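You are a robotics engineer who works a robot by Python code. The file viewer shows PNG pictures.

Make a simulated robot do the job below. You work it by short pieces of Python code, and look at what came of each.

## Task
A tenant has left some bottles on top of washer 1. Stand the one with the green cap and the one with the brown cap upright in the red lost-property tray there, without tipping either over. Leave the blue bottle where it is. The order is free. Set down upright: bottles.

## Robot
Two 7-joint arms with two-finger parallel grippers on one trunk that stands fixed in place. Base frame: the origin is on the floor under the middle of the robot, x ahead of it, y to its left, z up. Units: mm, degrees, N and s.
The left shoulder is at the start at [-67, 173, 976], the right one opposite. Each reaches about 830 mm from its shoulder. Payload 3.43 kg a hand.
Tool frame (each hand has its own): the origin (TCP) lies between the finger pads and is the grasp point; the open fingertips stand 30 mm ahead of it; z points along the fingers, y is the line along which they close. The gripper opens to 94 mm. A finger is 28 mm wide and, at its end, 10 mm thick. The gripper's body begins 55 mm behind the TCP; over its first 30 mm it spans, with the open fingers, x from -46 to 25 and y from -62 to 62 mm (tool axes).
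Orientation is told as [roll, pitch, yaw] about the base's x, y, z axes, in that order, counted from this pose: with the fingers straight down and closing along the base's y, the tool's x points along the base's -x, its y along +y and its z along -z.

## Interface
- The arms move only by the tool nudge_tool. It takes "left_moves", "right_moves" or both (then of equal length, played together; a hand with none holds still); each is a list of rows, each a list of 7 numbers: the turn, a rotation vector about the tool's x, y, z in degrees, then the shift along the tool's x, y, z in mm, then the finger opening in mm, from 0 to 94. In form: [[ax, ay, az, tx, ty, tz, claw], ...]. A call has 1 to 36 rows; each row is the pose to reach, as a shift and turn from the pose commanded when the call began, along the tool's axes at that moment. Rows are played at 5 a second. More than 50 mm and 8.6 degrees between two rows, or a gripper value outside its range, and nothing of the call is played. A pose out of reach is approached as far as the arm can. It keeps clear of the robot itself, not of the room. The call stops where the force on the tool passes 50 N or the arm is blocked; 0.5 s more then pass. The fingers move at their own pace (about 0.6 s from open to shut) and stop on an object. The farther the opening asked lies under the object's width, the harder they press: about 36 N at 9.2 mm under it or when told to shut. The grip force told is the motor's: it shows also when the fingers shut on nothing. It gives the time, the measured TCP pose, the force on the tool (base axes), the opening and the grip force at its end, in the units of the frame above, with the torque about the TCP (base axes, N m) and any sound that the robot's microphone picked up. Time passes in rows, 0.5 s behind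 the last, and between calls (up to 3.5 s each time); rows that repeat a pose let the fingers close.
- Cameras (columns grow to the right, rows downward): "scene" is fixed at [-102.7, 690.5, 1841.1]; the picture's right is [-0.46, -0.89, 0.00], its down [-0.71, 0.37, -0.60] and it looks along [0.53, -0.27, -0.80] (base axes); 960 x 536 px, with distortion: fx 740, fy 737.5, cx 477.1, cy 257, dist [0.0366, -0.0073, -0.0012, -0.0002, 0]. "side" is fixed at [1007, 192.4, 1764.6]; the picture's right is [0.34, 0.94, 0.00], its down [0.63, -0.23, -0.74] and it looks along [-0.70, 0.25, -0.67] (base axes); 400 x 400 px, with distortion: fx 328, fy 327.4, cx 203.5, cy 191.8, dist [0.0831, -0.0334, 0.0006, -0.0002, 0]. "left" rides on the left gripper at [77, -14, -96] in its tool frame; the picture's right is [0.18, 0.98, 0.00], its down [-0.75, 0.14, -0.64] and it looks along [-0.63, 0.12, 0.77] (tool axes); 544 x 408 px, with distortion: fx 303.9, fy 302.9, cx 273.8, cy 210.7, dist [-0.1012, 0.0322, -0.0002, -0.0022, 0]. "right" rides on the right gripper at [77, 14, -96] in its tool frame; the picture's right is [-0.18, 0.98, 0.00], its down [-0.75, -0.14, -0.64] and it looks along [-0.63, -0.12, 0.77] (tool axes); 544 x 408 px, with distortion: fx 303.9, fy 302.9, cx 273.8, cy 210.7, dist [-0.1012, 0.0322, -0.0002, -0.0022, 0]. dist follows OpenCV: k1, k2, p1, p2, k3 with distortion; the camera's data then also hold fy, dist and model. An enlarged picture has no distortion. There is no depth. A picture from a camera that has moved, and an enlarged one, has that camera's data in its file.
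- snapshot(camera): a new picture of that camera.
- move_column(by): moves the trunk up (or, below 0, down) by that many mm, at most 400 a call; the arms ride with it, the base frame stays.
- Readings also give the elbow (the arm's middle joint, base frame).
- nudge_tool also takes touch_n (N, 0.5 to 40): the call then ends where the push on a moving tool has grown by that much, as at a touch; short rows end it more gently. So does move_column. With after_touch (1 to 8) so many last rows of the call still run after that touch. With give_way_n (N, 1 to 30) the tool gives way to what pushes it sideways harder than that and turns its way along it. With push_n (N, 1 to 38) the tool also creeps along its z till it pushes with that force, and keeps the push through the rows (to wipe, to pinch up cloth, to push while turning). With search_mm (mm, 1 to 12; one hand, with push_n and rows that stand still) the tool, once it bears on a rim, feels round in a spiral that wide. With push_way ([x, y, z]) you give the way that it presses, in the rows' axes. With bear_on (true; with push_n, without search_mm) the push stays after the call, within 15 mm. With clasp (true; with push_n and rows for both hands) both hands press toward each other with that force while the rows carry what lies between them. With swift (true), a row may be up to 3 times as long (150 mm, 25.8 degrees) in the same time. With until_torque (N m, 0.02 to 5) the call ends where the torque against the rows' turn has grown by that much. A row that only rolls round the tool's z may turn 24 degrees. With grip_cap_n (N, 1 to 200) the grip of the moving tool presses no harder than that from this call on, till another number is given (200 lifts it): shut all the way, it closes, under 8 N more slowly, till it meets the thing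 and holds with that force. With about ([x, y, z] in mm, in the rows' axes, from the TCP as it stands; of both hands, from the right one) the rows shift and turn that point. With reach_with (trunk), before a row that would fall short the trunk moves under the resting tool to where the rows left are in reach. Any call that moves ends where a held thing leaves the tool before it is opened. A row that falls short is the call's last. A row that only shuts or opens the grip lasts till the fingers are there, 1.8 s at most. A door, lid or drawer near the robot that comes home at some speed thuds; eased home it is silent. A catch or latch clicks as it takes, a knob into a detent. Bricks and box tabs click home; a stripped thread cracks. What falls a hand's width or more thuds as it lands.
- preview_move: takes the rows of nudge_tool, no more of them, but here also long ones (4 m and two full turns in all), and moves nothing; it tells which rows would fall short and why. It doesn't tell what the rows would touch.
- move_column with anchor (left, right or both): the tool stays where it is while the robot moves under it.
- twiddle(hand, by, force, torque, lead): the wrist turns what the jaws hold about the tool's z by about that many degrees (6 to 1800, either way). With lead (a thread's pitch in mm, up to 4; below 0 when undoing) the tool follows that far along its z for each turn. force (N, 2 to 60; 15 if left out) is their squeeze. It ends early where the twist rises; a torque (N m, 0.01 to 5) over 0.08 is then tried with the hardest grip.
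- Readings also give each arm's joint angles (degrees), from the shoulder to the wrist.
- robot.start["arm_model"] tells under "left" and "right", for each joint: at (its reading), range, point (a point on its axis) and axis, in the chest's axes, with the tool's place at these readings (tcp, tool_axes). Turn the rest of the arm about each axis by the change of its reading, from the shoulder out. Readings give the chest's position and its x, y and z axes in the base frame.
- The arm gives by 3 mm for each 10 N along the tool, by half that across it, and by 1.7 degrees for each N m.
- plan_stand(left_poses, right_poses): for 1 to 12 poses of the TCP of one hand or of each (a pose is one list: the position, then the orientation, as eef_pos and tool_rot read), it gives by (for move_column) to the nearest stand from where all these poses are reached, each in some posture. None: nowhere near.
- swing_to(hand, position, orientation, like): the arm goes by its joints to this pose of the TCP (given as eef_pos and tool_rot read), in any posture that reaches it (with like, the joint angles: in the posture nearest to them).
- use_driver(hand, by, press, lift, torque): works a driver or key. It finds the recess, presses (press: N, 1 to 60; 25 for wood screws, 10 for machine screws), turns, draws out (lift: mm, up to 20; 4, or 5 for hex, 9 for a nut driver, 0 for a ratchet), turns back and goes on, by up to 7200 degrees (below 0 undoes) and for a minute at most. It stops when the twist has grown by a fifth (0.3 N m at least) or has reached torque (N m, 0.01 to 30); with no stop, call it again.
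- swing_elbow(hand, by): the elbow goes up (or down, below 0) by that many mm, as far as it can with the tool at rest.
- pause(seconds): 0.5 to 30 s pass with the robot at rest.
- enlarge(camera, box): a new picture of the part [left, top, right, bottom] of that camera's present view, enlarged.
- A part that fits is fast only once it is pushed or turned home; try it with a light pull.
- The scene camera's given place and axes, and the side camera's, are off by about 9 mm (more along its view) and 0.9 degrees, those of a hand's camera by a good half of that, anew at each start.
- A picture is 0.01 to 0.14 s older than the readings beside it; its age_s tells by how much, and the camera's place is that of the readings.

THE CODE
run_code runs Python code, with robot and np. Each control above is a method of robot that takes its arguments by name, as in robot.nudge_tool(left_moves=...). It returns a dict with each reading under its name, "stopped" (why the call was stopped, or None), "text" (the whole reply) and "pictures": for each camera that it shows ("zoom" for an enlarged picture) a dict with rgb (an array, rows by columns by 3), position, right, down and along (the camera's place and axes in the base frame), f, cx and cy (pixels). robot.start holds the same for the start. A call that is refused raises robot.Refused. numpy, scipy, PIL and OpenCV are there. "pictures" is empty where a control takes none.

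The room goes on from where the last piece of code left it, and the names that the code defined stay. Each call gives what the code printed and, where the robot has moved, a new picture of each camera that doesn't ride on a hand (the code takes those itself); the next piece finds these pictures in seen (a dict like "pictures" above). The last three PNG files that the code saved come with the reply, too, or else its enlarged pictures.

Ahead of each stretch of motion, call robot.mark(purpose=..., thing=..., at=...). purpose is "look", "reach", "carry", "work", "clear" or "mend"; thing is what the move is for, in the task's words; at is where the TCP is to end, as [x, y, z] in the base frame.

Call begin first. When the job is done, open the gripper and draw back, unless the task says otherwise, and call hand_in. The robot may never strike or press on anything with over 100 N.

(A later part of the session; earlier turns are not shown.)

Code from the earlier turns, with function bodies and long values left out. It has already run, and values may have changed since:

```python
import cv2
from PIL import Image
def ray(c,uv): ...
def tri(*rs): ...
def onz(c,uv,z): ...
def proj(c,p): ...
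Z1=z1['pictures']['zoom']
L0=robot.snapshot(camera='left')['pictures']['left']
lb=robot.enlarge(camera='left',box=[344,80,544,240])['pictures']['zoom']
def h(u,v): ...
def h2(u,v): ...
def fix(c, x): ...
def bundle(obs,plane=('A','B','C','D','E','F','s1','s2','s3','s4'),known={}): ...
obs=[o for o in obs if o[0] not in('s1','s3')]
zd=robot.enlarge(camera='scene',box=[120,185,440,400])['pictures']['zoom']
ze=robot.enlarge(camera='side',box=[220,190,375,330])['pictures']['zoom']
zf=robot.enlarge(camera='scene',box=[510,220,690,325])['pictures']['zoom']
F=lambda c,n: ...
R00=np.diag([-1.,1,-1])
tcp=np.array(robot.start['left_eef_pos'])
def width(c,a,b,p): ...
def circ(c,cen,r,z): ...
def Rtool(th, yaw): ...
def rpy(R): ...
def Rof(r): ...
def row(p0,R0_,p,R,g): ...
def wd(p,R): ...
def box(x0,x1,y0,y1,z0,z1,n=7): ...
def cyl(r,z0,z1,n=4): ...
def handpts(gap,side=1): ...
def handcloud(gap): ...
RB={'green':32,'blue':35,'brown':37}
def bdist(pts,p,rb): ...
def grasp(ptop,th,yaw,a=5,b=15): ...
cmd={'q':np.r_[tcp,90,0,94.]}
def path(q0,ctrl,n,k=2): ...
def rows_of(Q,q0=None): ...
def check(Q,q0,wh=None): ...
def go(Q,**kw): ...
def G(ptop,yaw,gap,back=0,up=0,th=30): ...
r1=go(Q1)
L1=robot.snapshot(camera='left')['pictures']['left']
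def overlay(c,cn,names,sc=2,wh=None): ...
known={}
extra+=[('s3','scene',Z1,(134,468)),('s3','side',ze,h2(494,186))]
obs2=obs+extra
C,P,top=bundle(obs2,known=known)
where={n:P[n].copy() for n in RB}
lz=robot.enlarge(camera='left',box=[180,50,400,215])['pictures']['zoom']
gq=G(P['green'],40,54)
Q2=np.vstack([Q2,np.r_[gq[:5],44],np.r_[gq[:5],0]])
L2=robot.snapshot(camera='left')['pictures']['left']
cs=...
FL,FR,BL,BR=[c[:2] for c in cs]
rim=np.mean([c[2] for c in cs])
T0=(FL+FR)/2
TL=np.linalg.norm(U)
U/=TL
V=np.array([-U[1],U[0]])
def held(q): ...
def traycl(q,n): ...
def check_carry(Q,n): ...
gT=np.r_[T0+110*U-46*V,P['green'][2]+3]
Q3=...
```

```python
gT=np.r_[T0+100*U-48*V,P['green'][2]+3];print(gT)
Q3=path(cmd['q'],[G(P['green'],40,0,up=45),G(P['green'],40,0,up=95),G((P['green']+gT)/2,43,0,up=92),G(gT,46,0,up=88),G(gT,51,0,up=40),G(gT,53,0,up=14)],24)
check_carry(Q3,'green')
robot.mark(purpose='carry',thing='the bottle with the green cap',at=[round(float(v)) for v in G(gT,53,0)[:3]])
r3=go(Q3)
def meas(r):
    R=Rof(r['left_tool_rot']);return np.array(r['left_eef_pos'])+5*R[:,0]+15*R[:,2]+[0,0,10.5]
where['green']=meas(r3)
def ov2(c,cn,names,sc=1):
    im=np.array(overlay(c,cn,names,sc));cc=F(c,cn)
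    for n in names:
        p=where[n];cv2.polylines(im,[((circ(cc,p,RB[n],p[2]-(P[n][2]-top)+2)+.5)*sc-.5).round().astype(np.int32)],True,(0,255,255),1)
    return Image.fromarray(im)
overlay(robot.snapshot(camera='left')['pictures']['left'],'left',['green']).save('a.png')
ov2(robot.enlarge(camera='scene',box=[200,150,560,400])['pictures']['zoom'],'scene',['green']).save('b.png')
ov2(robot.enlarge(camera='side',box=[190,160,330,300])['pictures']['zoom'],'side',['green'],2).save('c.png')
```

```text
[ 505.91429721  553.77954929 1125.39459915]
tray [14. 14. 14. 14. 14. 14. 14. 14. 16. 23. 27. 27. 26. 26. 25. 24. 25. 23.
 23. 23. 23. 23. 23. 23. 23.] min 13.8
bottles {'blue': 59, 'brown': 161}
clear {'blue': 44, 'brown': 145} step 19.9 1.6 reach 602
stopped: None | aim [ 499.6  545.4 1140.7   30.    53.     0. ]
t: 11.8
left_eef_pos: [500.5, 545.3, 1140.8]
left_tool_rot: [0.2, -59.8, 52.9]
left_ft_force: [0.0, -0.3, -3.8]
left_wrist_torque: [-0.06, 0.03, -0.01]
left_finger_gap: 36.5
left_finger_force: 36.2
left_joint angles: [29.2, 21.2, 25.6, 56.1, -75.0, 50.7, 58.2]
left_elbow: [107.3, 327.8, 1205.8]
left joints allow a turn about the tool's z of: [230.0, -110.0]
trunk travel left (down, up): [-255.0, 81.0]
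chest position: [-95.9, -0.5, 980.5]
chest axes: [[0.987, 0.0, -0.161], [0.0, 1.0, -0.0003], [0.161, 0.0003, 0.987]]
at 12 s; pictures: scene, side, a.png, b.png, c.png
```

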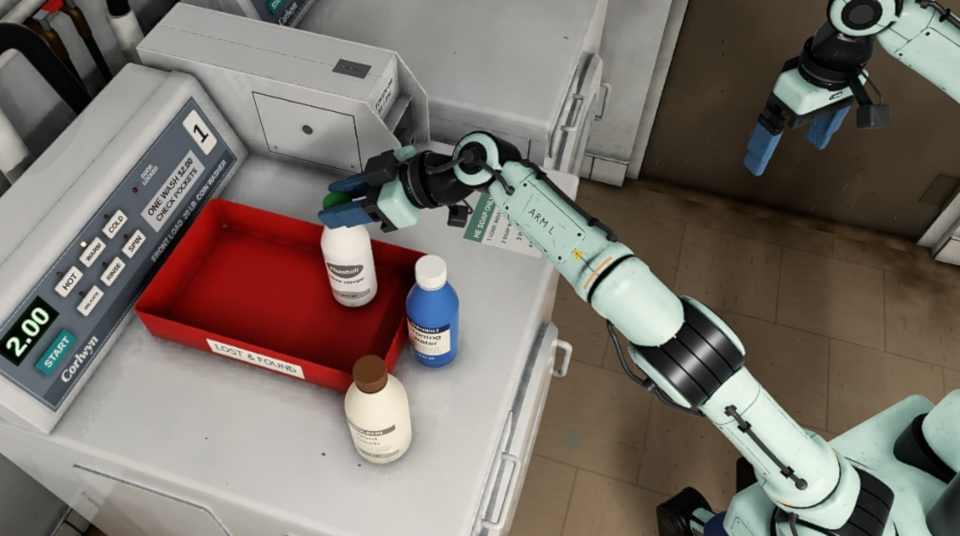

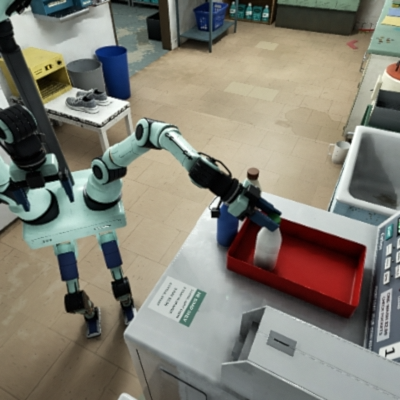

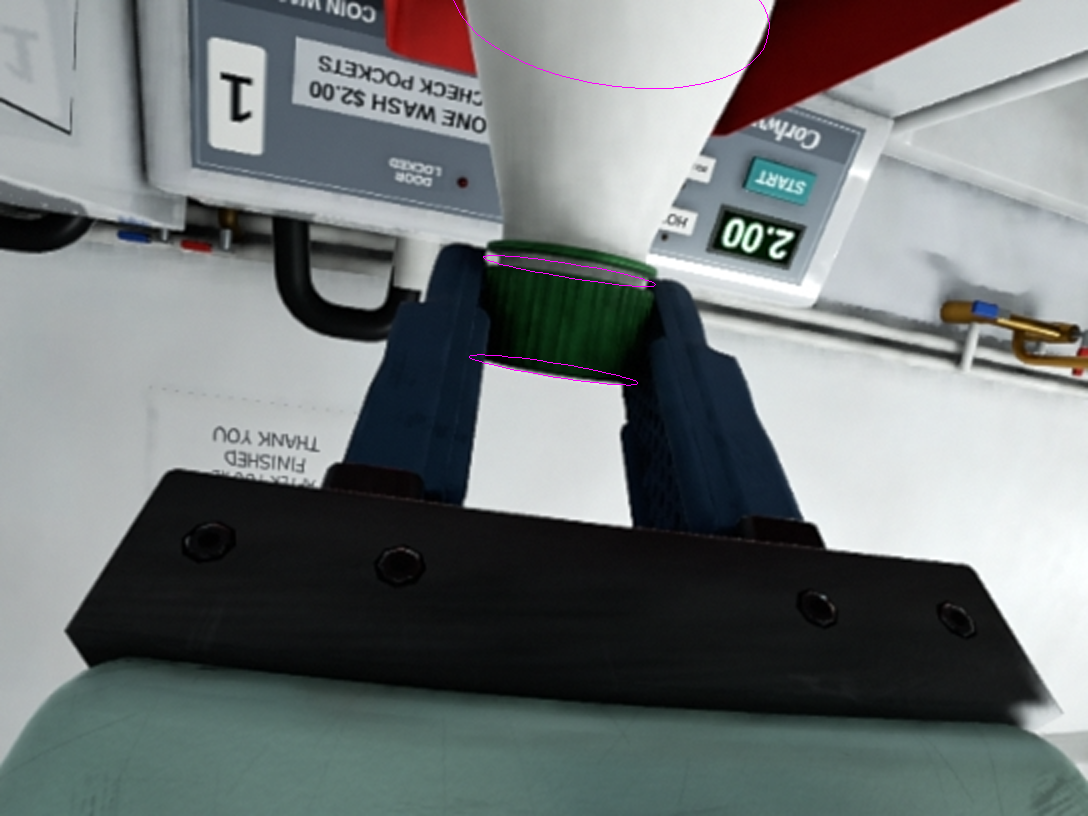

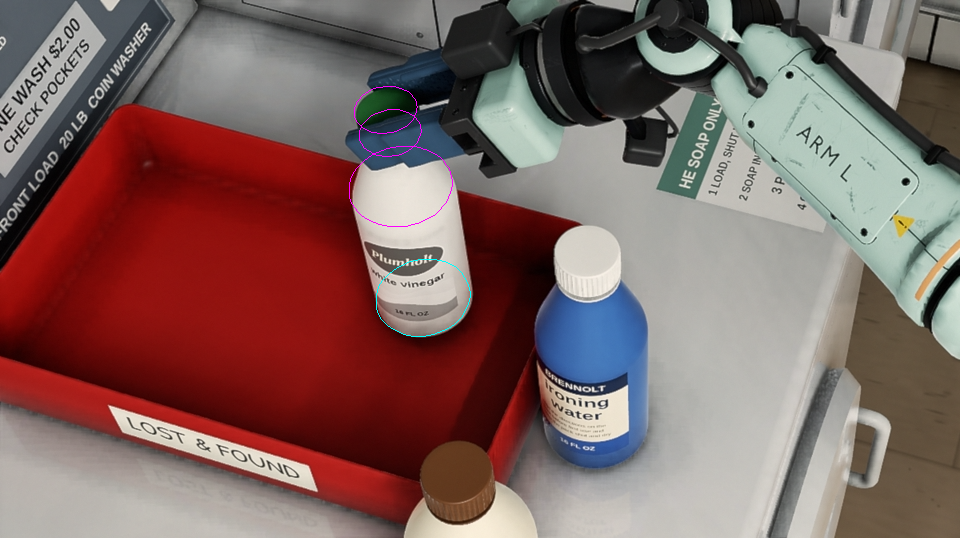

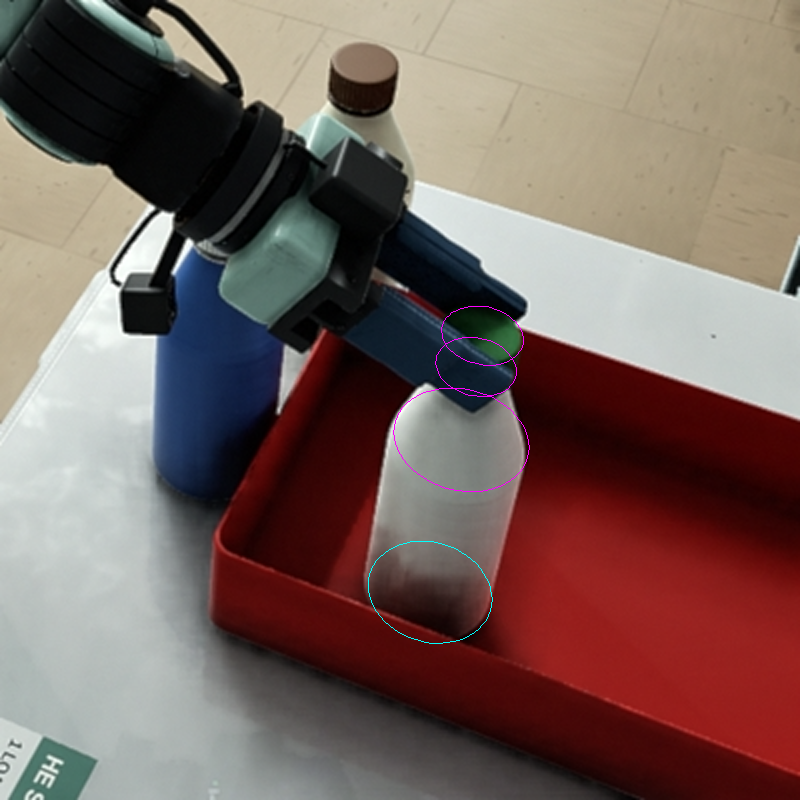

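```python
q=cmd['q'].copy()
Q4=np.array([q-[0,0,d,0,0,0] for d in (3,6.5,9.5,11.5,13,14.2,15.4,16.6,17.8,19)])
r4=go(Q4,touch_n=3)
```

```text
stopped: stopped in row 8 (left hand): the force on the tool changed by as much as was asked; the commanded pose now lies on the row's line, as far along as the tool got | aim [ 499.6  545.4 1121.7   30.    53.     0. ]
t: 13.9
left_eef_pos: [500.1, 545.3, 1129.2]
left_tool_rot: [0.2, -59.9, 52.8]
left_ft_force: [0.5, 0.1, -2.1]
left_wrist_torque: [0.0, 0.03, 0.02]
left_finger_gap: 36.5
left_finger_force: 36.0
left_joint angles: [29.7, 20.7, 24.5, 59.3, -76.0, 48.9, 61.0]
left_elbow: [107.3, 328.7, 1203.9]
left joints allow a turn about the tool's z of: [230.0, -110.0]
trunk travel left (down, up): [-255.0, 81.0]
chest position: [-96.0, -0.7, 980.5]
chest axes: [[0.987, 0.0, -0.1609], [0.0, 1.0, -0.0002], [0.1609, 0.0002, 0.987]]
stopped in row 8 (left hand): the force on the tool changed by as much as was asked; the commanded pose now lies on the row's line, as far along as the tool got
at 14 s; pictures: scene, side
```

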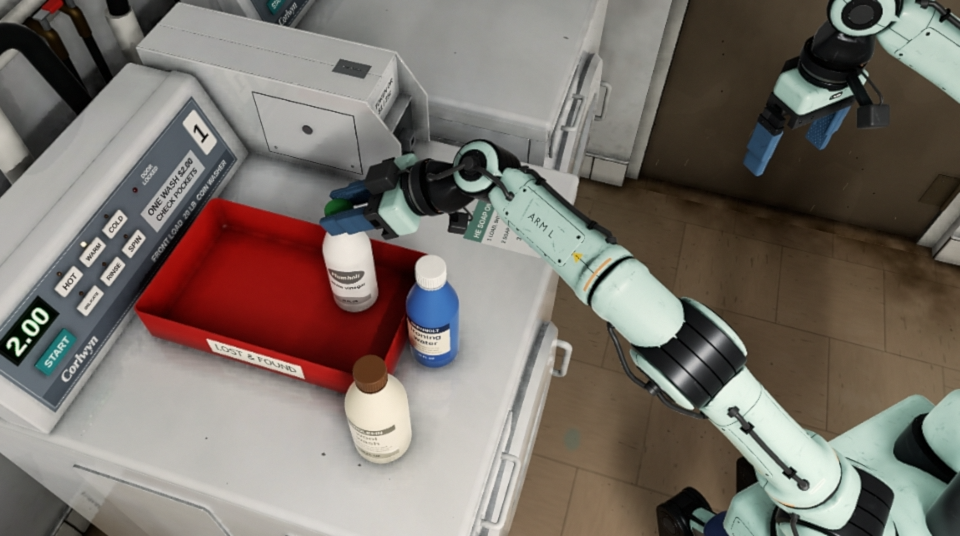

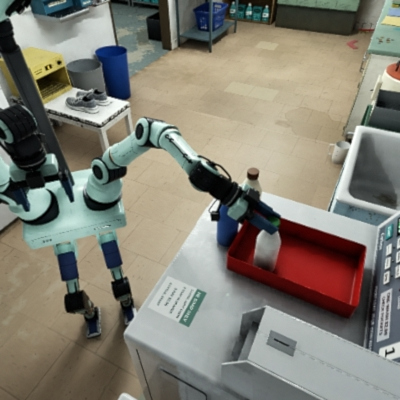

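```python
cmd['q']=np.r_[q[:2],1129.2,30,53,0]
where['green']=meas(r4)-[0,0,0.7];g=held(cmd['q'])
Qo=np.array([cmd['q']+[0,0,-0.6,0,0,44],cmd['q']+[0,0,-0.6,0,0,64]])
Q5=path(Qo[-1],[G(g,53,66,back=35,up=25),G(g,52,68,back=75,up=50),np.r_[320,505,1205,30,46,70],G(P['brown'],42,70,back=110,up=10),G(P['brown'],42,70,back=60)],20)
check(Q5,Qo[-1]);print(Q5.round())
for x in Q5[:6]: check([x],x)
print(robot.preview_move(left_moves=rows_of(np.vstack([Qo,Q5])))['text'])
ov2(robot.enlarge(camera='scene',box=[260,170,500,330])['pictures']['zoom'],'scene',['green']).save('b.png')
```

```text
clear {'green': 13, 'blue': 34, 'brown': 35} step 30.2 1.3 reach 574
[[ 499.  544. 1131.   30.   53.   64.]
 [ 496.  541. 1136.   30.   53.   64.]
 [ 492.  536. 1146.   30.   53.   65.]
 [ 487.  528. 1159.   30.   53.   65.]
 [ 479.  519. 1175.   30.   53.   66.]
 [ 471.  508. 1194.   30.   53.   67.]
 [ 452.  500. 1208.   30.   52.   68.]
 [ 424.  498. 1212.   30.   50.   68.]
 [ 395.  499. 1211.   30.   49.   69.]
 [ 365.  502. 1208.   30.   48.   69.]
 [ 335.  506. 1205.   30.   47.   70.]
 [ 306.  510. 1201.   30.   46.   70.]
 [ 279.  516. 1196.   30.   45.   70.]
 [ 254.  522. 1190.   30.   44.   70.]
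 [ 235.  530. 1182.   30.   43.   70.]
 [ 224.  541. 1170.   30.   42.   70.]
 [ 225.  551. 1158.   30.   42.   70.]
 [ 230.  558. 1150.   30.   42.   70.]
 [ 234.  562. 1145.   30.   42.   70.]
 [ 235.  563. 1144.   30.   42.   70.]]
clear {'green': 13, 'blue': 35, 'brown': 143} step 0.0 0.0 reach 574
clear {'green': 13, 'blue': 38, 'brown': 143} step 0.0 0.0 reach 573
clear {'green': 13, 'blue': 43, 'brown': 145} step 0.0 0.0 reach 572
clear {'green': 16, 'blue': 50, 'brown': 149} step 0.0 0.0 reach 571
clear {'green': 30, 'blue': 56, 'brown': 155} step 0.0 0.0 reach 571
clear {'green': 51, 'blue': 68, 'brown': 158} step 0.0 0.0 reach 570
every row is in reach
at 14 s; pictures: scene, side, b.png
```

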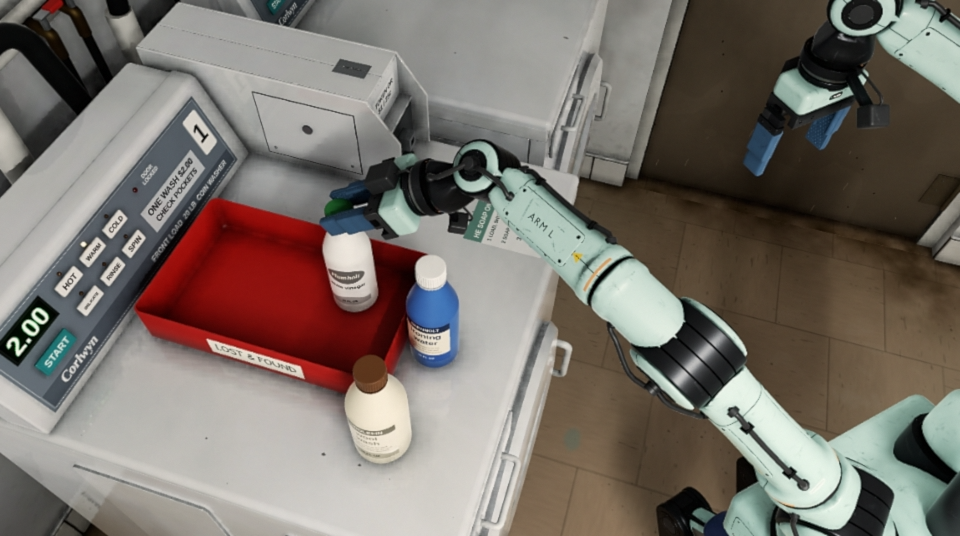

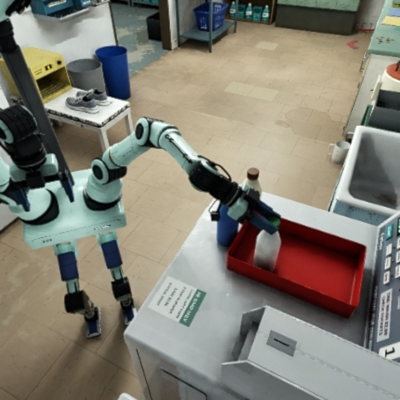

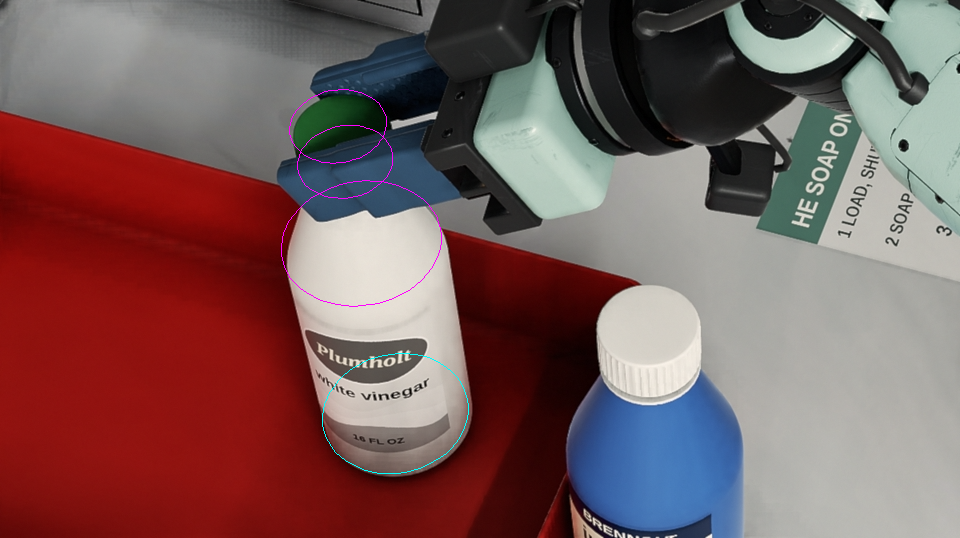

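```python
Qc=path(Qo[-1],[G(g,52,68,back=62,up=48)],7)
Q5=path(Qc[-1],[np.r_[340,505,1210,30,47,70],G(P['brown'],42,70,back=80,up=28),G(P['brown'],42,70,back=50,up=15)],14)
check(Qc,Qo[-1]);check(Q5,Qc[-1]);print(Q5.round())
robot.mark(purpose='clear',thing='the bottle with the green cap',at=[round(float(v)) for v in Qc[-1][:3]])
rc=go(np.vstack([Qo,Qc]))
if not rc['stopped']:
    robot.mark(purpose='reach',thing='the bottle with the brown cap',at=[round(float(v)) for v in G(P['brown'],42,70)[:3]])
    r5=go(Q5)
L5=robot.snapshot(camera='left')['pictures']['left']
overlay(L5,'left',['brown','green']).save('a.png')
lz=robot.enlarge(camera='left',box=[180,30,400,195])['pictures']['zoom']
overlay(lz,'left',['brown']).save('b.png')
```

```text
clear {'green': 13, 'blue': 34, 'brown': 142} step 21.4 0.2 reach 574
clear {'green': 66, 'blue': 52, 'brown': 34} step 30.1 1.2 reach 570
[[ 463.  503. 1208.   30.   52.   68.]
 [ 453.  503. 1208.   30.   51.   68.]
 [ 437.  504. 1208.   30.   51.   68.]
 [ 416.  505. 1208.   30.   50.   69.]
 [ 390.  507. 1208.   30.   49.   69.]
 [ 362.  510. 1206.   30.   48.   69.]
 [ 332.  514. 1204.   30.   47.   70.]
 [ 303.  521. 1200.   30.   45.   70.]
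 [ 276.  530. 1195.   30.   44.   70.]
 [ 254.  541. 1187.   30.   43.   70.]
 [ 240.  552. 1176.   30.   43.   70.]
 [ 237.  562. 1164.   30.   42.   70.]
 [ 240.  568. 1156.   30.   42.   70.]
 [ 242.  569. 1154.   30.   42.   70.]]
stopped: None | aim [ 466.4  503.2 1208.2   30.    52.    68. ]
t: 16.6
left_eef_pos: [467.7, 502.8, 1206.6]
left_tool_rot: [0.2, -59.8, 52.0]
left_ft_force: [0.0, 0.4, 0.2]
left_wrist_torque: [0.01, -0.02, -0.02]
left_finger_gap: 67.3
left_finger_force: 0.1
left_joint angles: [26.0, 12.1, 26.5, 60.4, -71.4, 56.7, 55.5]
left_elbow: [73.5, 308.1, 1237.5]
left joints allow a turn about the tool's z of: [220.0, -110.0]
trunk travel left (down, up): [-255.0, 81.0]
chest position: [-96.2, -0.8, 980.5]
chest axes: [[0.987, 0.0, -0.1607], [0.0, 1.0, 0.0], [0.1607, 0.0, 0.987]]
stopped: None | aim [ 241.5  569.3 1153.8   30.    42.    70. ]
t: 20.0
left_eef_pos: [243.3, 569.6, 1151.8]
left_tool_rot: [-0.5, -60.2, 42.3]
left_ft_force: [-0.4, 0.5, -0.1]
left_wrist_torque: [0.02, 0.06, 0.01]
left_finger_gap: 70.3
left_finger_force: 0.1
left_joint angles: [17.1, -24.5, -19.7, 106.0, -31.3, 18.2, 14.5]
left_elbow: [-122.6, 261.7, 1284.3]
left joints allow a turn about the tool's z of: [220.0, -240.0]
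trunk travel left (down, up): [-255.0, 81.0]
chest position: [-96.1, -0.8, 980.5]
chest axes: [[0.987, 0.0, -0.1607], [0.0, 1.0, 0.0], [0.1607, 0.0, 0.987]]
at 20 s; pictures: scene, side, a.png, b.png
```

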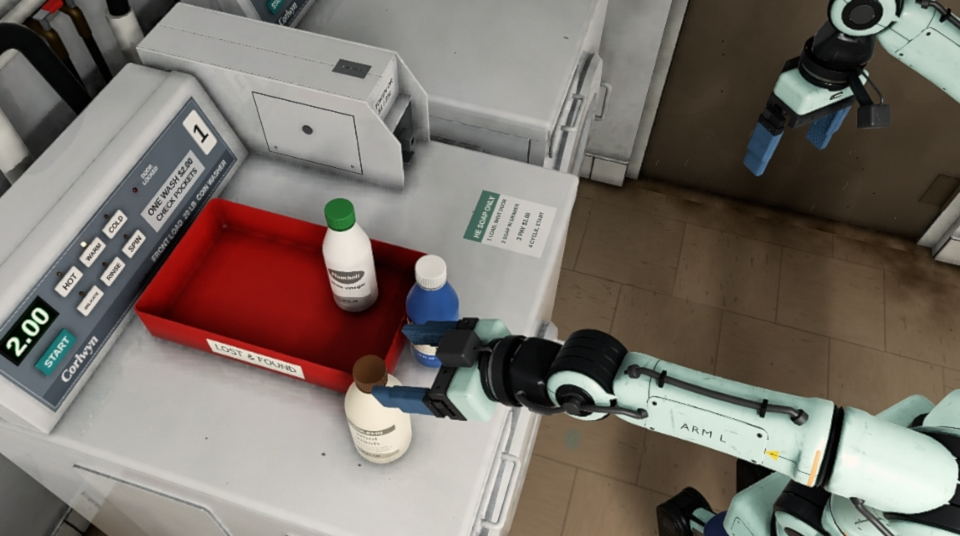

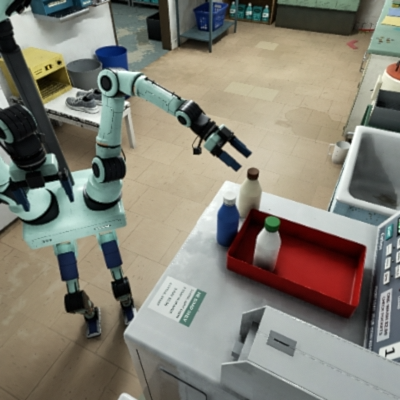

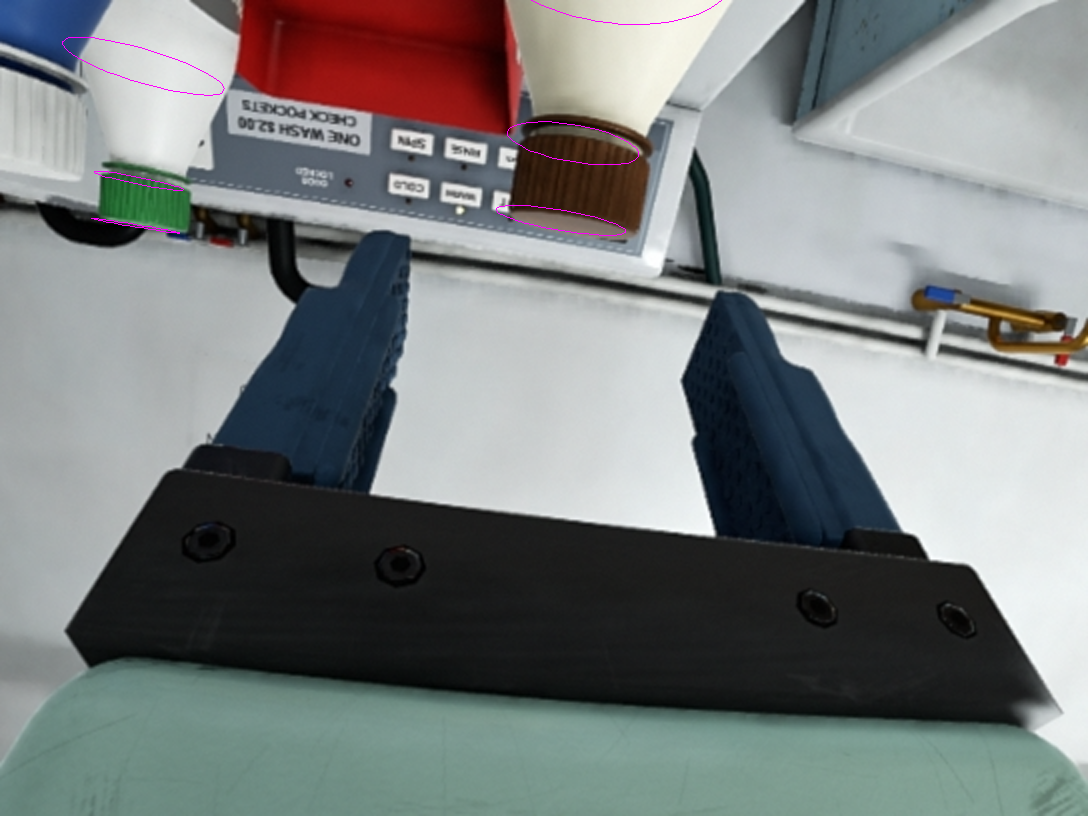

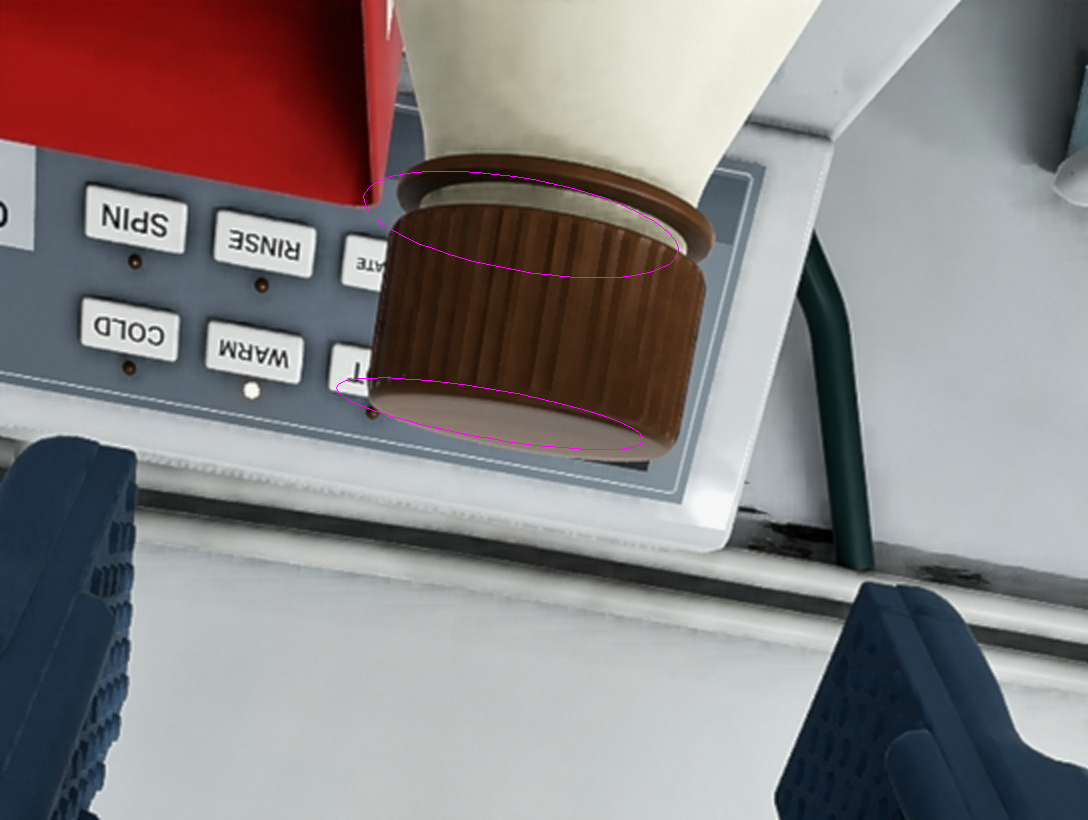

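```python
c=F(lz,'left');o,d=ray(c,h2(522,424))
dist=np.linalg.norm(P['brown']-o);pb=o+d*dist
print(pb,pb-P['brown'],'cap width',width(c,h2(378,312),h2(693,362),pb-[0,0,10]))
R5=Rof(r5['left_tool_rot']);print('cam from reading',np.array(r5['left_eef_pos'])+R5@R00.T@(L0['position']-tcp),lz['position'])
zs=robot.enlarge(camera='scene',box=[320,295,540,435])['pictures']['zoom']
im=zs['rgb'].copy();cc=F(zs,'scene')
for t in [(13,-35,29),(-13,-35,29),(13,35,29),(-13,35,29)]:
    cv2.circle(im,tuple(proj(cc,np.array(r5['left_eef_pos'])+R5@t).round().astype(int).tolist()),3,(255,0,255),-1)
Image.fromarray(im).save('a.png')
```

```text
[ 278.67083027  607.9126423  1112.80347698] [-2.84085832  2.63584482  0.28661521] cap width 37.19342399134052
cam from reading [ 163.27425798  478.16775562 1133.01262918] [ 161.8  477.8 1133.6]
at 20 s; pictures: a.png
```

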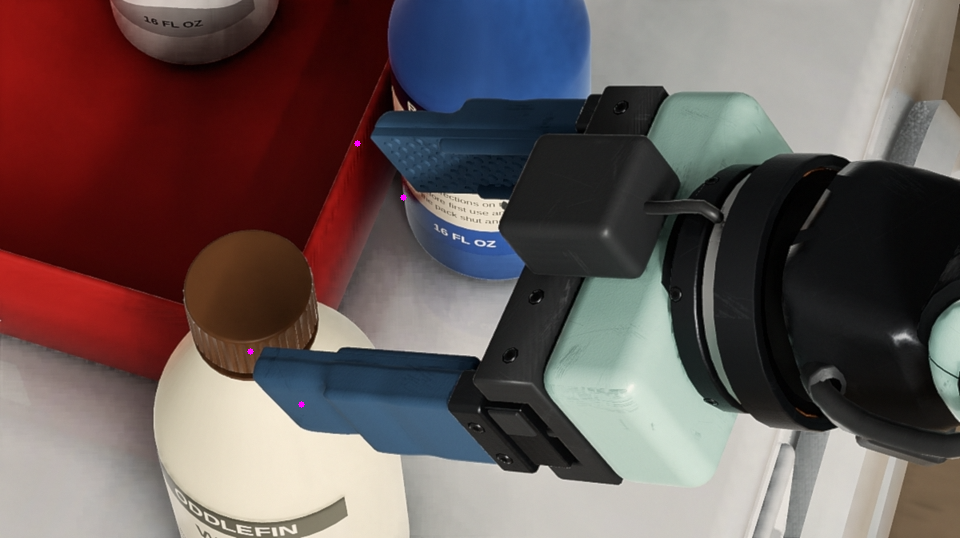

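```python
pbr=np.array([279.9,608.4,1113.3])
bq=G(pbr,42,56)
Q6=path(cmd['q'],[bq],7)
check(Q6,cmd['q'],{'brown':pbr,'blue':P['blue']})
robot.mark(purpose='reach',thing='the bottle with the brown cap',at=[round(float(v)) for v in bq[:3]])
r6=go(np.vstack([Q6,np.r_[bq[:5],45],np.r_[bq[:5],0]]))
overlay(robot.snapshot(camera='left')['pictures']['left'],'left',['brown'],wh={'brown':meas(r6)}).save('a.png')
ov2(robot.enlarge(camera='scene',box=[290,320,560,480])['pictures']['zoom'],'scene',['brown']).save('b.png')
out=[]
for u in (90,100,110,120,130,140):
  for v in (44,47):
    for yaw in (15,20,25,30):
        t=np.r_[T0+u*U+v*V,pbr[2]+5];x=G(t,yaw,64);H_=handcloud(64)@Rtool(30,yaw).T+x[:3]
        print(u,v,yaw,'blue',round(bdist(H_,P['blue'],35)),'green',round(bdist(H_,where['green'],32)),'gap',round(np.linalg.norm(t[:2]-where['green'][:2])-69),'reach',round(wd(x[:3],Rtool(30,yaw))),round(wd(x[:3]+[0,0,80],Rtool(30,yaw+6)))) if v==44 else None
```

```text
clear {'brown': 9, 'blue': 84} step 13.2 0.0 reach 444
stopped: None | aim [ 272.1  601.4 1114.6   30.    42.     0. ]
t: 22.9
left_eef_pos: [270.8, 601.8, 1113.1]
left_tool_rot: [-0.2, -60.1, 42.1]
left_ft_force: [0.4, -0.9, 0.2]
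left_mean force: [0.51, -0.34, 0.21]
left_wrist_torque: [-0.01, 0.03, -0.02]
left_finger_gap: 36.3
left_finger_force: 36.0
left_joint angles: [10.7, -16.1, -29.6, 103.3, -27.8, 11.1, 11.2]
left_elbow: [-80.2, 288.0, 1280.0]
left joints allow a turn about the tool's z of: [220.0, -240.0]
trunk travel left (down, up): [-255.0, 81.0]
chest position: [-96.1, -0.9, 980.5]
chest axes: [[0.987, 0.0, -0.1608], [0.0, 1.0, 0.0001], [0.1608, -0.0001, 0.987]]
90 44 15 blue 36 green 27 gap 24 reach 561 593
90 44 20 blue 30 green 26 gap 24 reach 554 587
90 44 25 blue 25 green 26 gap 24 reach 547 583
90 44 30 blue 22 green 27 gap 24 reach 542 580
100 44 15 blue 42 green 26 gap 23 reach 570 601
100 44 20 blue 36 green 26 gap 23 reach 563 595
100 44 25 blue 31 green 27 gap 23 reach 556 591
100 44 30 blue 24 green 27 gap 23 reach 551 588
110 44 15 blue 49 green 27 gap 24 reach 579 609
110 44 20 blue 42 green 28 gap 24 reach 571 604
110 44 25 blue 36 green 27 gap 24 reach 565 599
110 44 30 blue 24 green 27 gap 24 reach 560 597
120 44 15 blue 55 green 29 gap 25 reach 588 618
120 44 20 blue 48 green 28 gap 25 reach 580 612
120 44 25 blue 38 green 28 gap 25 reach 574 608
120 44 30 blue 25 green 28 gap 25 reach 569 605
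130 44 15 blue 61 green 31 gap 28 reach 597 626
130 44 20 blue 52 green 31 gap 28 reach 590 621
130 44 25 blue 39 green 30 gap 28 reach 583 616
130 44 30 blue 26 green 30 gap 28 reach 578 613
140 44 15 blue 68 green 34 gap 32 reach 607 635
140 44 20 blue 55 green 34 gap 32 reach 599 629
140 44 25 blue 42 green 33 gap 32 reach 592 625
140 44 30 blue 29 green 31 gap 32 reach 587 622
at 23 s; pictures: scene, side, a.png, b.png
```

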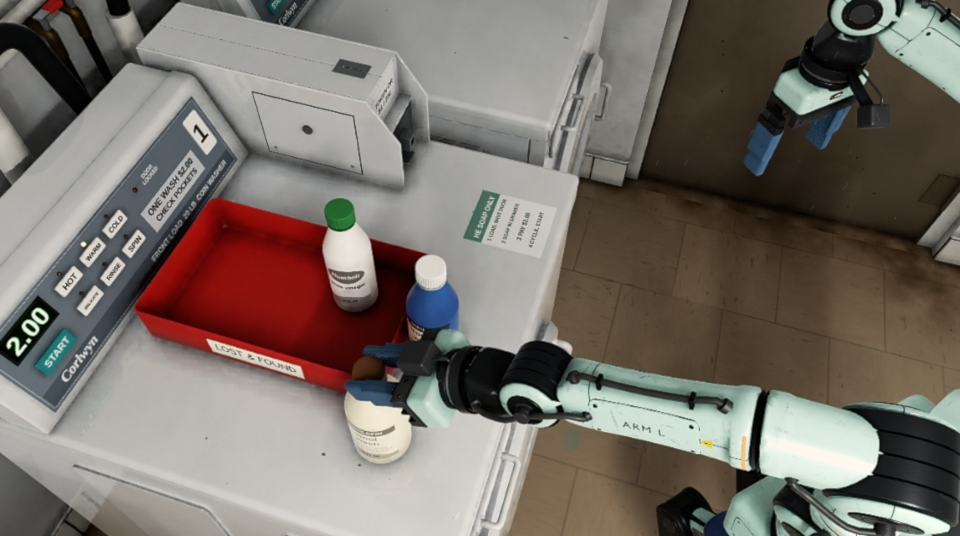

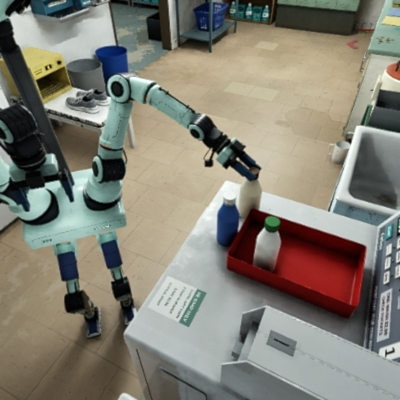

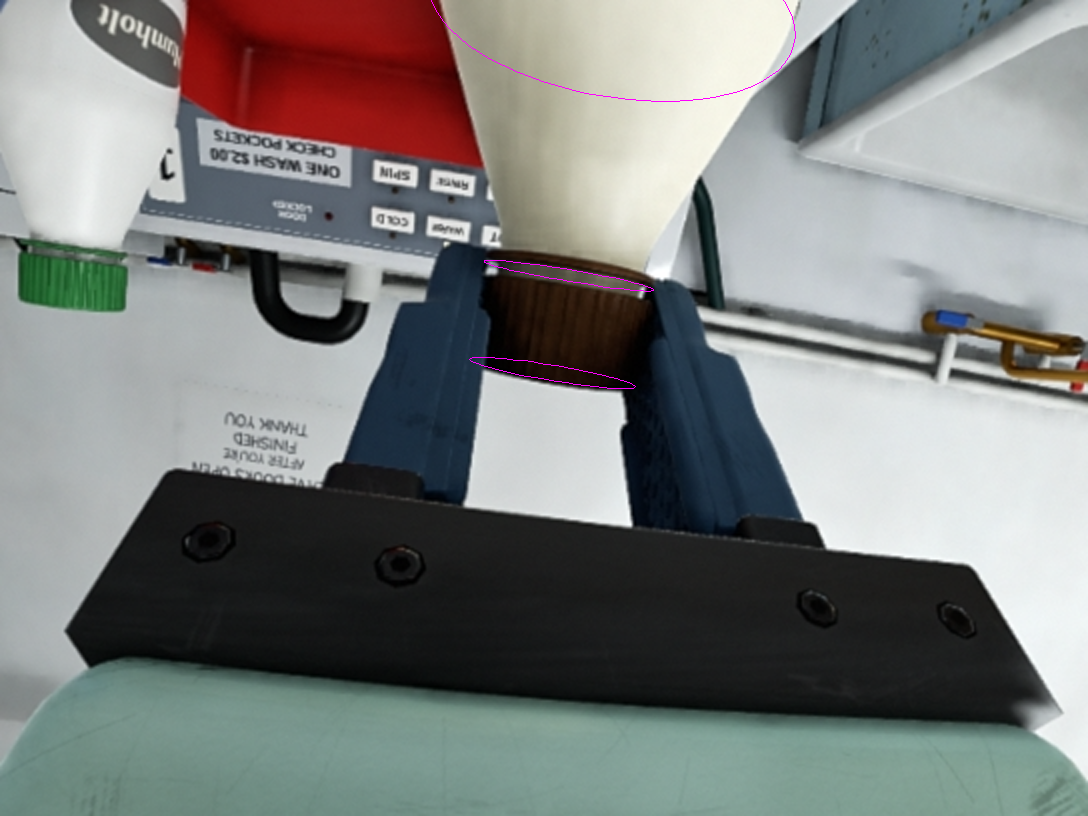

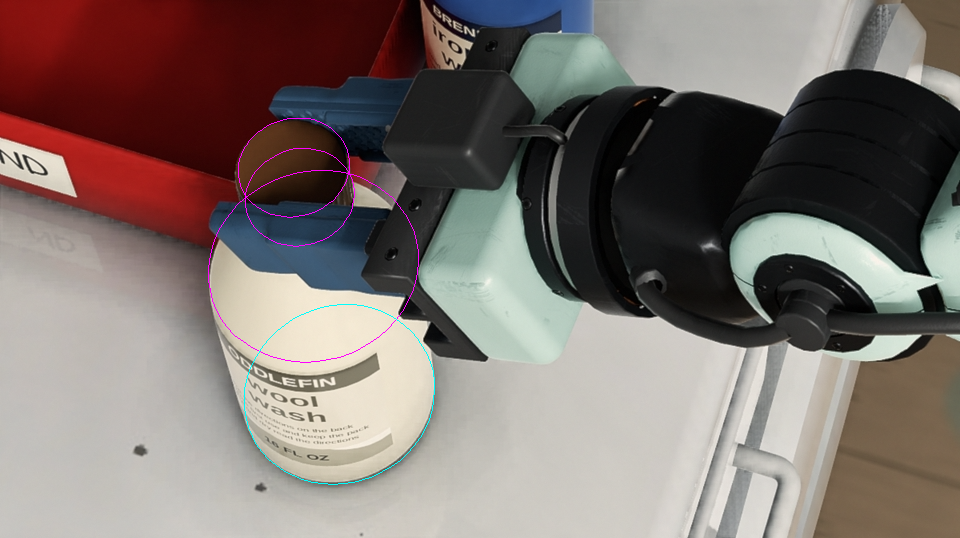

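```python
bT=np.r_[T0+105*U+46*V,pbr[2]+5];print(bT)
aw=np.array([-4,1,0])
Q7=path(cmd['q'],[G(pbr+aw,42,0,up=45),G(pbr+aw,41,0,up=97),G((pbr+bT)/2,34,0,up=93),G(bT,27,0,up=88),G(bT,22,0,up=40),G(bT,21,0,up=11)],25)
check_carry(Q7,'brown');print(Q7.round())
pv=robot.preview_move(left_moves=rows_of(Q7))['text'];print(pv)
ok=pv.startswith('every row') and min(bdist(handcloud(37)@Rtool(*x[3:5]).T+x[:3],where[m],RB[m]) for x in Q7 for m in('blue','green'))>25 and min(traycl(x,'brown') for x in Q7)>8
if ok:
    robot.mark(purpose='carry',thing='the bottle with the brown cap',at=[round(float(v)) for v in G(bT,21,0)[:3]])
    r7=go(Q7)
    where['brown']=meas(r7)
    overlay(robot.snapshot(camera='left')['pictures']['left'],'left',['brown']).save('a.png')
    ov2(robot.enlarge(camera='scene',box=[160,170,520,420])['pictures']['zoom'],'scene',['brown']).save('b.png')
    ov2(robot.enlarge(camera='side',box=[200,150,340,290])['pictures']['zoom'],'side',['brown'],2).save('c.png')
```

```text
[ 443.28514857  624.05464972 1118.3       ]
tray [11. 11. 11. 12. 12. 13. 14. 15. 17. 24. 29. 30. 29. 29. 28. 28. 26. 24.
 21. 20. 20. 20. 20. 20. 20. 20.] min 10.6
bottles {'green': 26, 'blue': 58}
clear {'green': 42, 'blue': 45} step 19.8 2.0 reach 594
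[[ 272.  601. 1116.   30.   42.    0.]
 [ 272.  601. 1120.   30.   42.    0.]
 [ 271.  602. 1126.   30.   42.    0.]
 [ 270.  602. 1135.   30.   42.    0.]
 [ 270.  602. 1146.   30.   42.    0.]
 [ 269.  602. 1159.   30.   42.    0.]
 [ 268.  602. 1173.   30.   42.    0.]
 [ 268.  602. 1190.   30.   41.    0.]
 [ 278.  603. 1204.   30.   40.    0.]
 [ 295.  605. 1210.   30.   39.    0.]
 [ 314.  607. 1211.   30.   37.    0.]
 [ 333.  609. 1210.   30.   36.    0.]
 [ 353.  611. 1210.   30.   34.    0.]
 [ 373.  613. 1209.   30.   32.    0.]
 [ 392.  615. 1209.   30.   31.    0.]
 [ 410.  617. 1207.   30.   29.    0.]
 [ 425.  618. 1201.   30.   27.    0.]
 [ 433.  620. 1188.   30.   25.    0.]
 [ 434.  620. 1174.   30.   24.    0.]
 [ 434.  620. 1161.   30.   23.    0.]
 [ 434.  620. 1151.   30.   22.    0.]
 [ 434.  620. 1142.   30.   21.    0.]
 [ 434.  620. 1136.   30.   21.    0.]
 [ 433.  620. 1132.   30.   21.    0.]
 [ 433.  620. 1131.   30.   21.    0.]]
every row is in reach
stopped: None | aim [ 433.5  620.3 1130.6   30.    21.     0. ]
t: 28.2
left_eef_pos: [432.8, 621.6, 1129.0]
left_tool_rot: [-0.2, -59.6, 21.1]
left_ft_force: [-0.5, 0.5, -5.9]
left_wrist_torque: [0.0, 0.06, -0.01]
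left_finger_gap: 36.2
left_finger_force: 35.4
left_joint angles: [15.1, 15.5, -38.0, 61.2, 49.4, 38.3, -54.8]
left_elbow: [78.7, 328.7, 1222.9]
left joints allow a turn about the tool's z of: [120.0, -230.0]
trunk travel left (down, up): [-255.0, 81.0]
chest position: [-95.9, -0.5, 980.5]
chest axes: [[0.987, -0.0001, -0.161], [0.0, 1.0, -0.0004], [0.161, 0.0004, 0.987]]
at 28 s; pictures: scene, side, a.png, b.png, c.png
```

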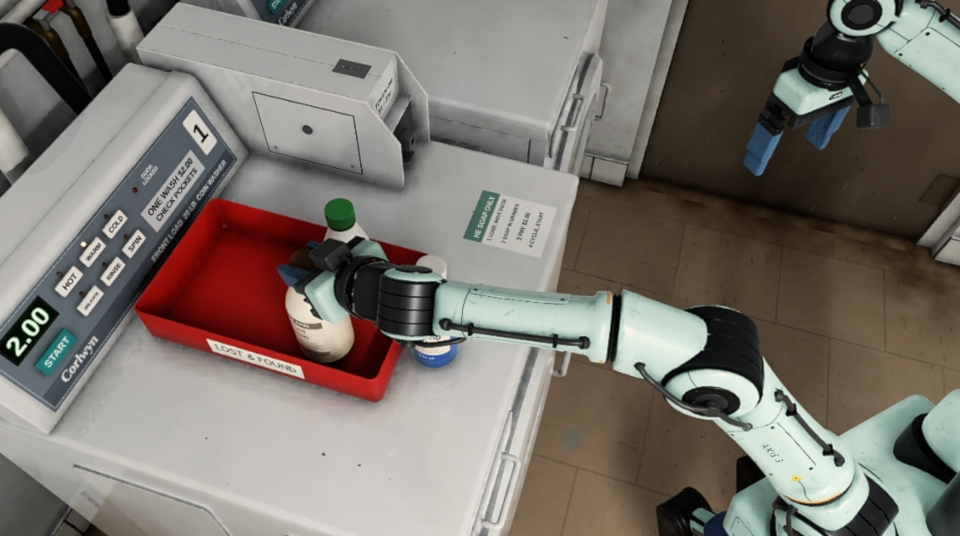

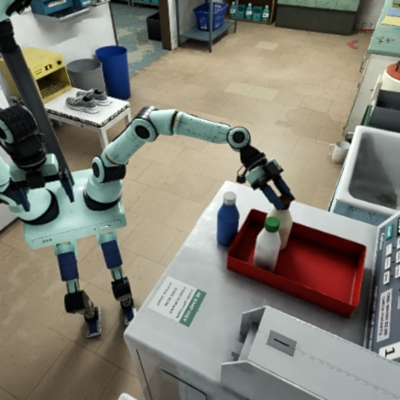

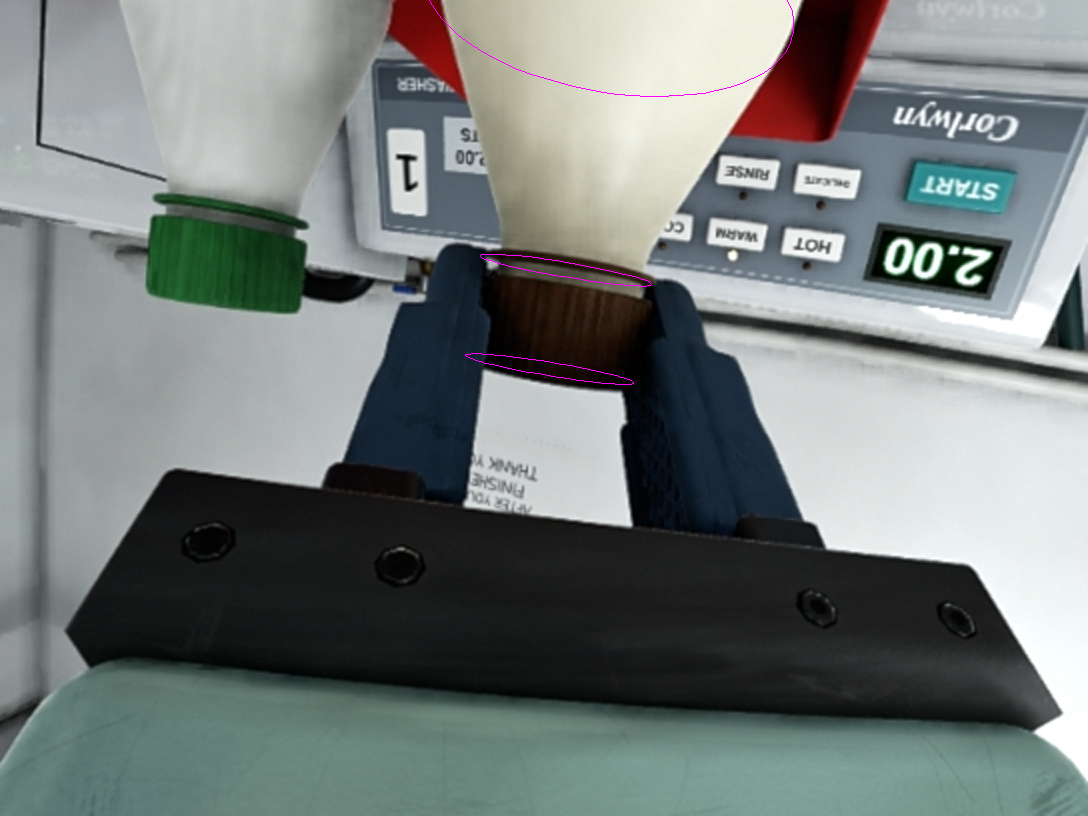

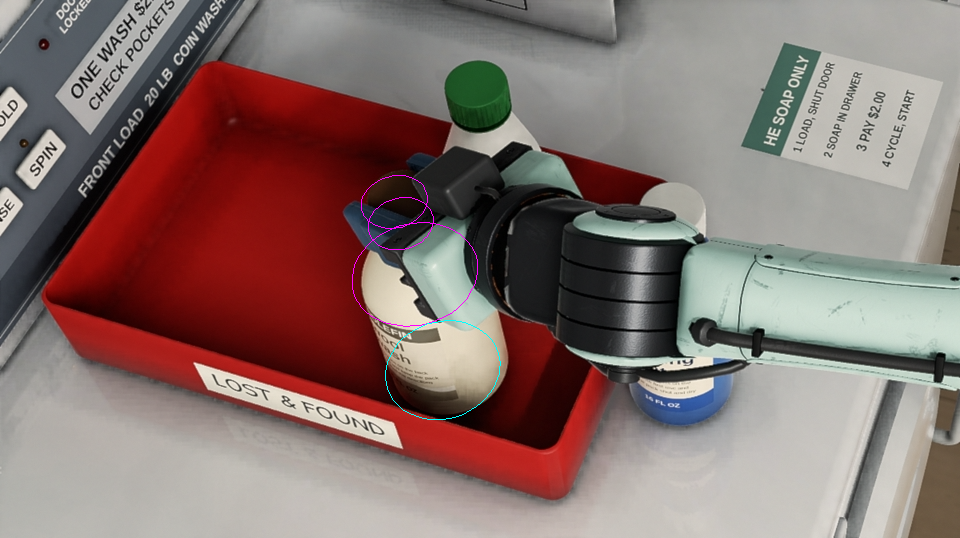

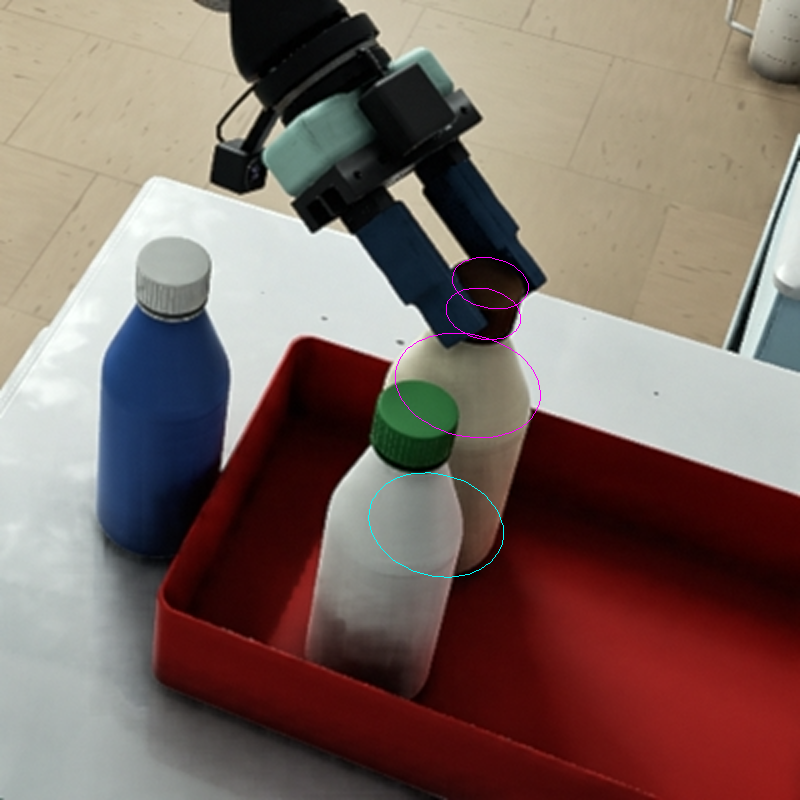

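```python
q=cmd['q'].copy()
Q8=np.array([q-[0,0,d,0,0,0] for d in (2.5,5,7,8.5,9.8,11,12.2,13.4,14.6,15.8,17,18.2)])
r8=go(Q8,touch_n=5)
where['brown']=meas(r8)
ov2(robot.enlarge(camera='scene',box=[200,215,440,400])['pictures']['zoom'],'scene',['brown']).save('b.png')
```

```text
stopped: stopped in row 12 (left hand): the force on the tool changed by as much as was asked; the commanded pose now lies on the row's line, as far along as the tool got | aim [ 433.5  620.3 1112.4   30.    21.     0. ]
t: 31.0
left_eef_pos: [432.8, 621.6, 1116.6]
left_tool_rot: [0.0, -59.8, 20.8]
left_ft_force: [-0.8, 0.8, -2.8]
left_wrist_torque: [-0.01, 0.02, -0.01]
left_finger_gap: 36.2
left_finger_force: 35.7
left_joint angles: [15.7, 15.4, -36.7, 63.8, 51.1, 36.1, -57.7]
left_elbow: [77.2, 326.3, 1223.1]
left joints allow a turn about the tool's z of: [120.0, -230.0]
trunk travel left (down, up): [-255.0, 81.0]
chest position: [-96.1, -0.6, 980.5]
chest axes: [[0.987, 0.0, -0.1608], [0.0, 1.0, -0.0002], [0.1608, 0.0002, 0.987]]
stopped in row 12 (left hand): the force on the tool changed by as much as was asked; the commanded pose now lies on the row's line, as far along as the tool got
at 31 s; pictures: scene, side, b.png
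```

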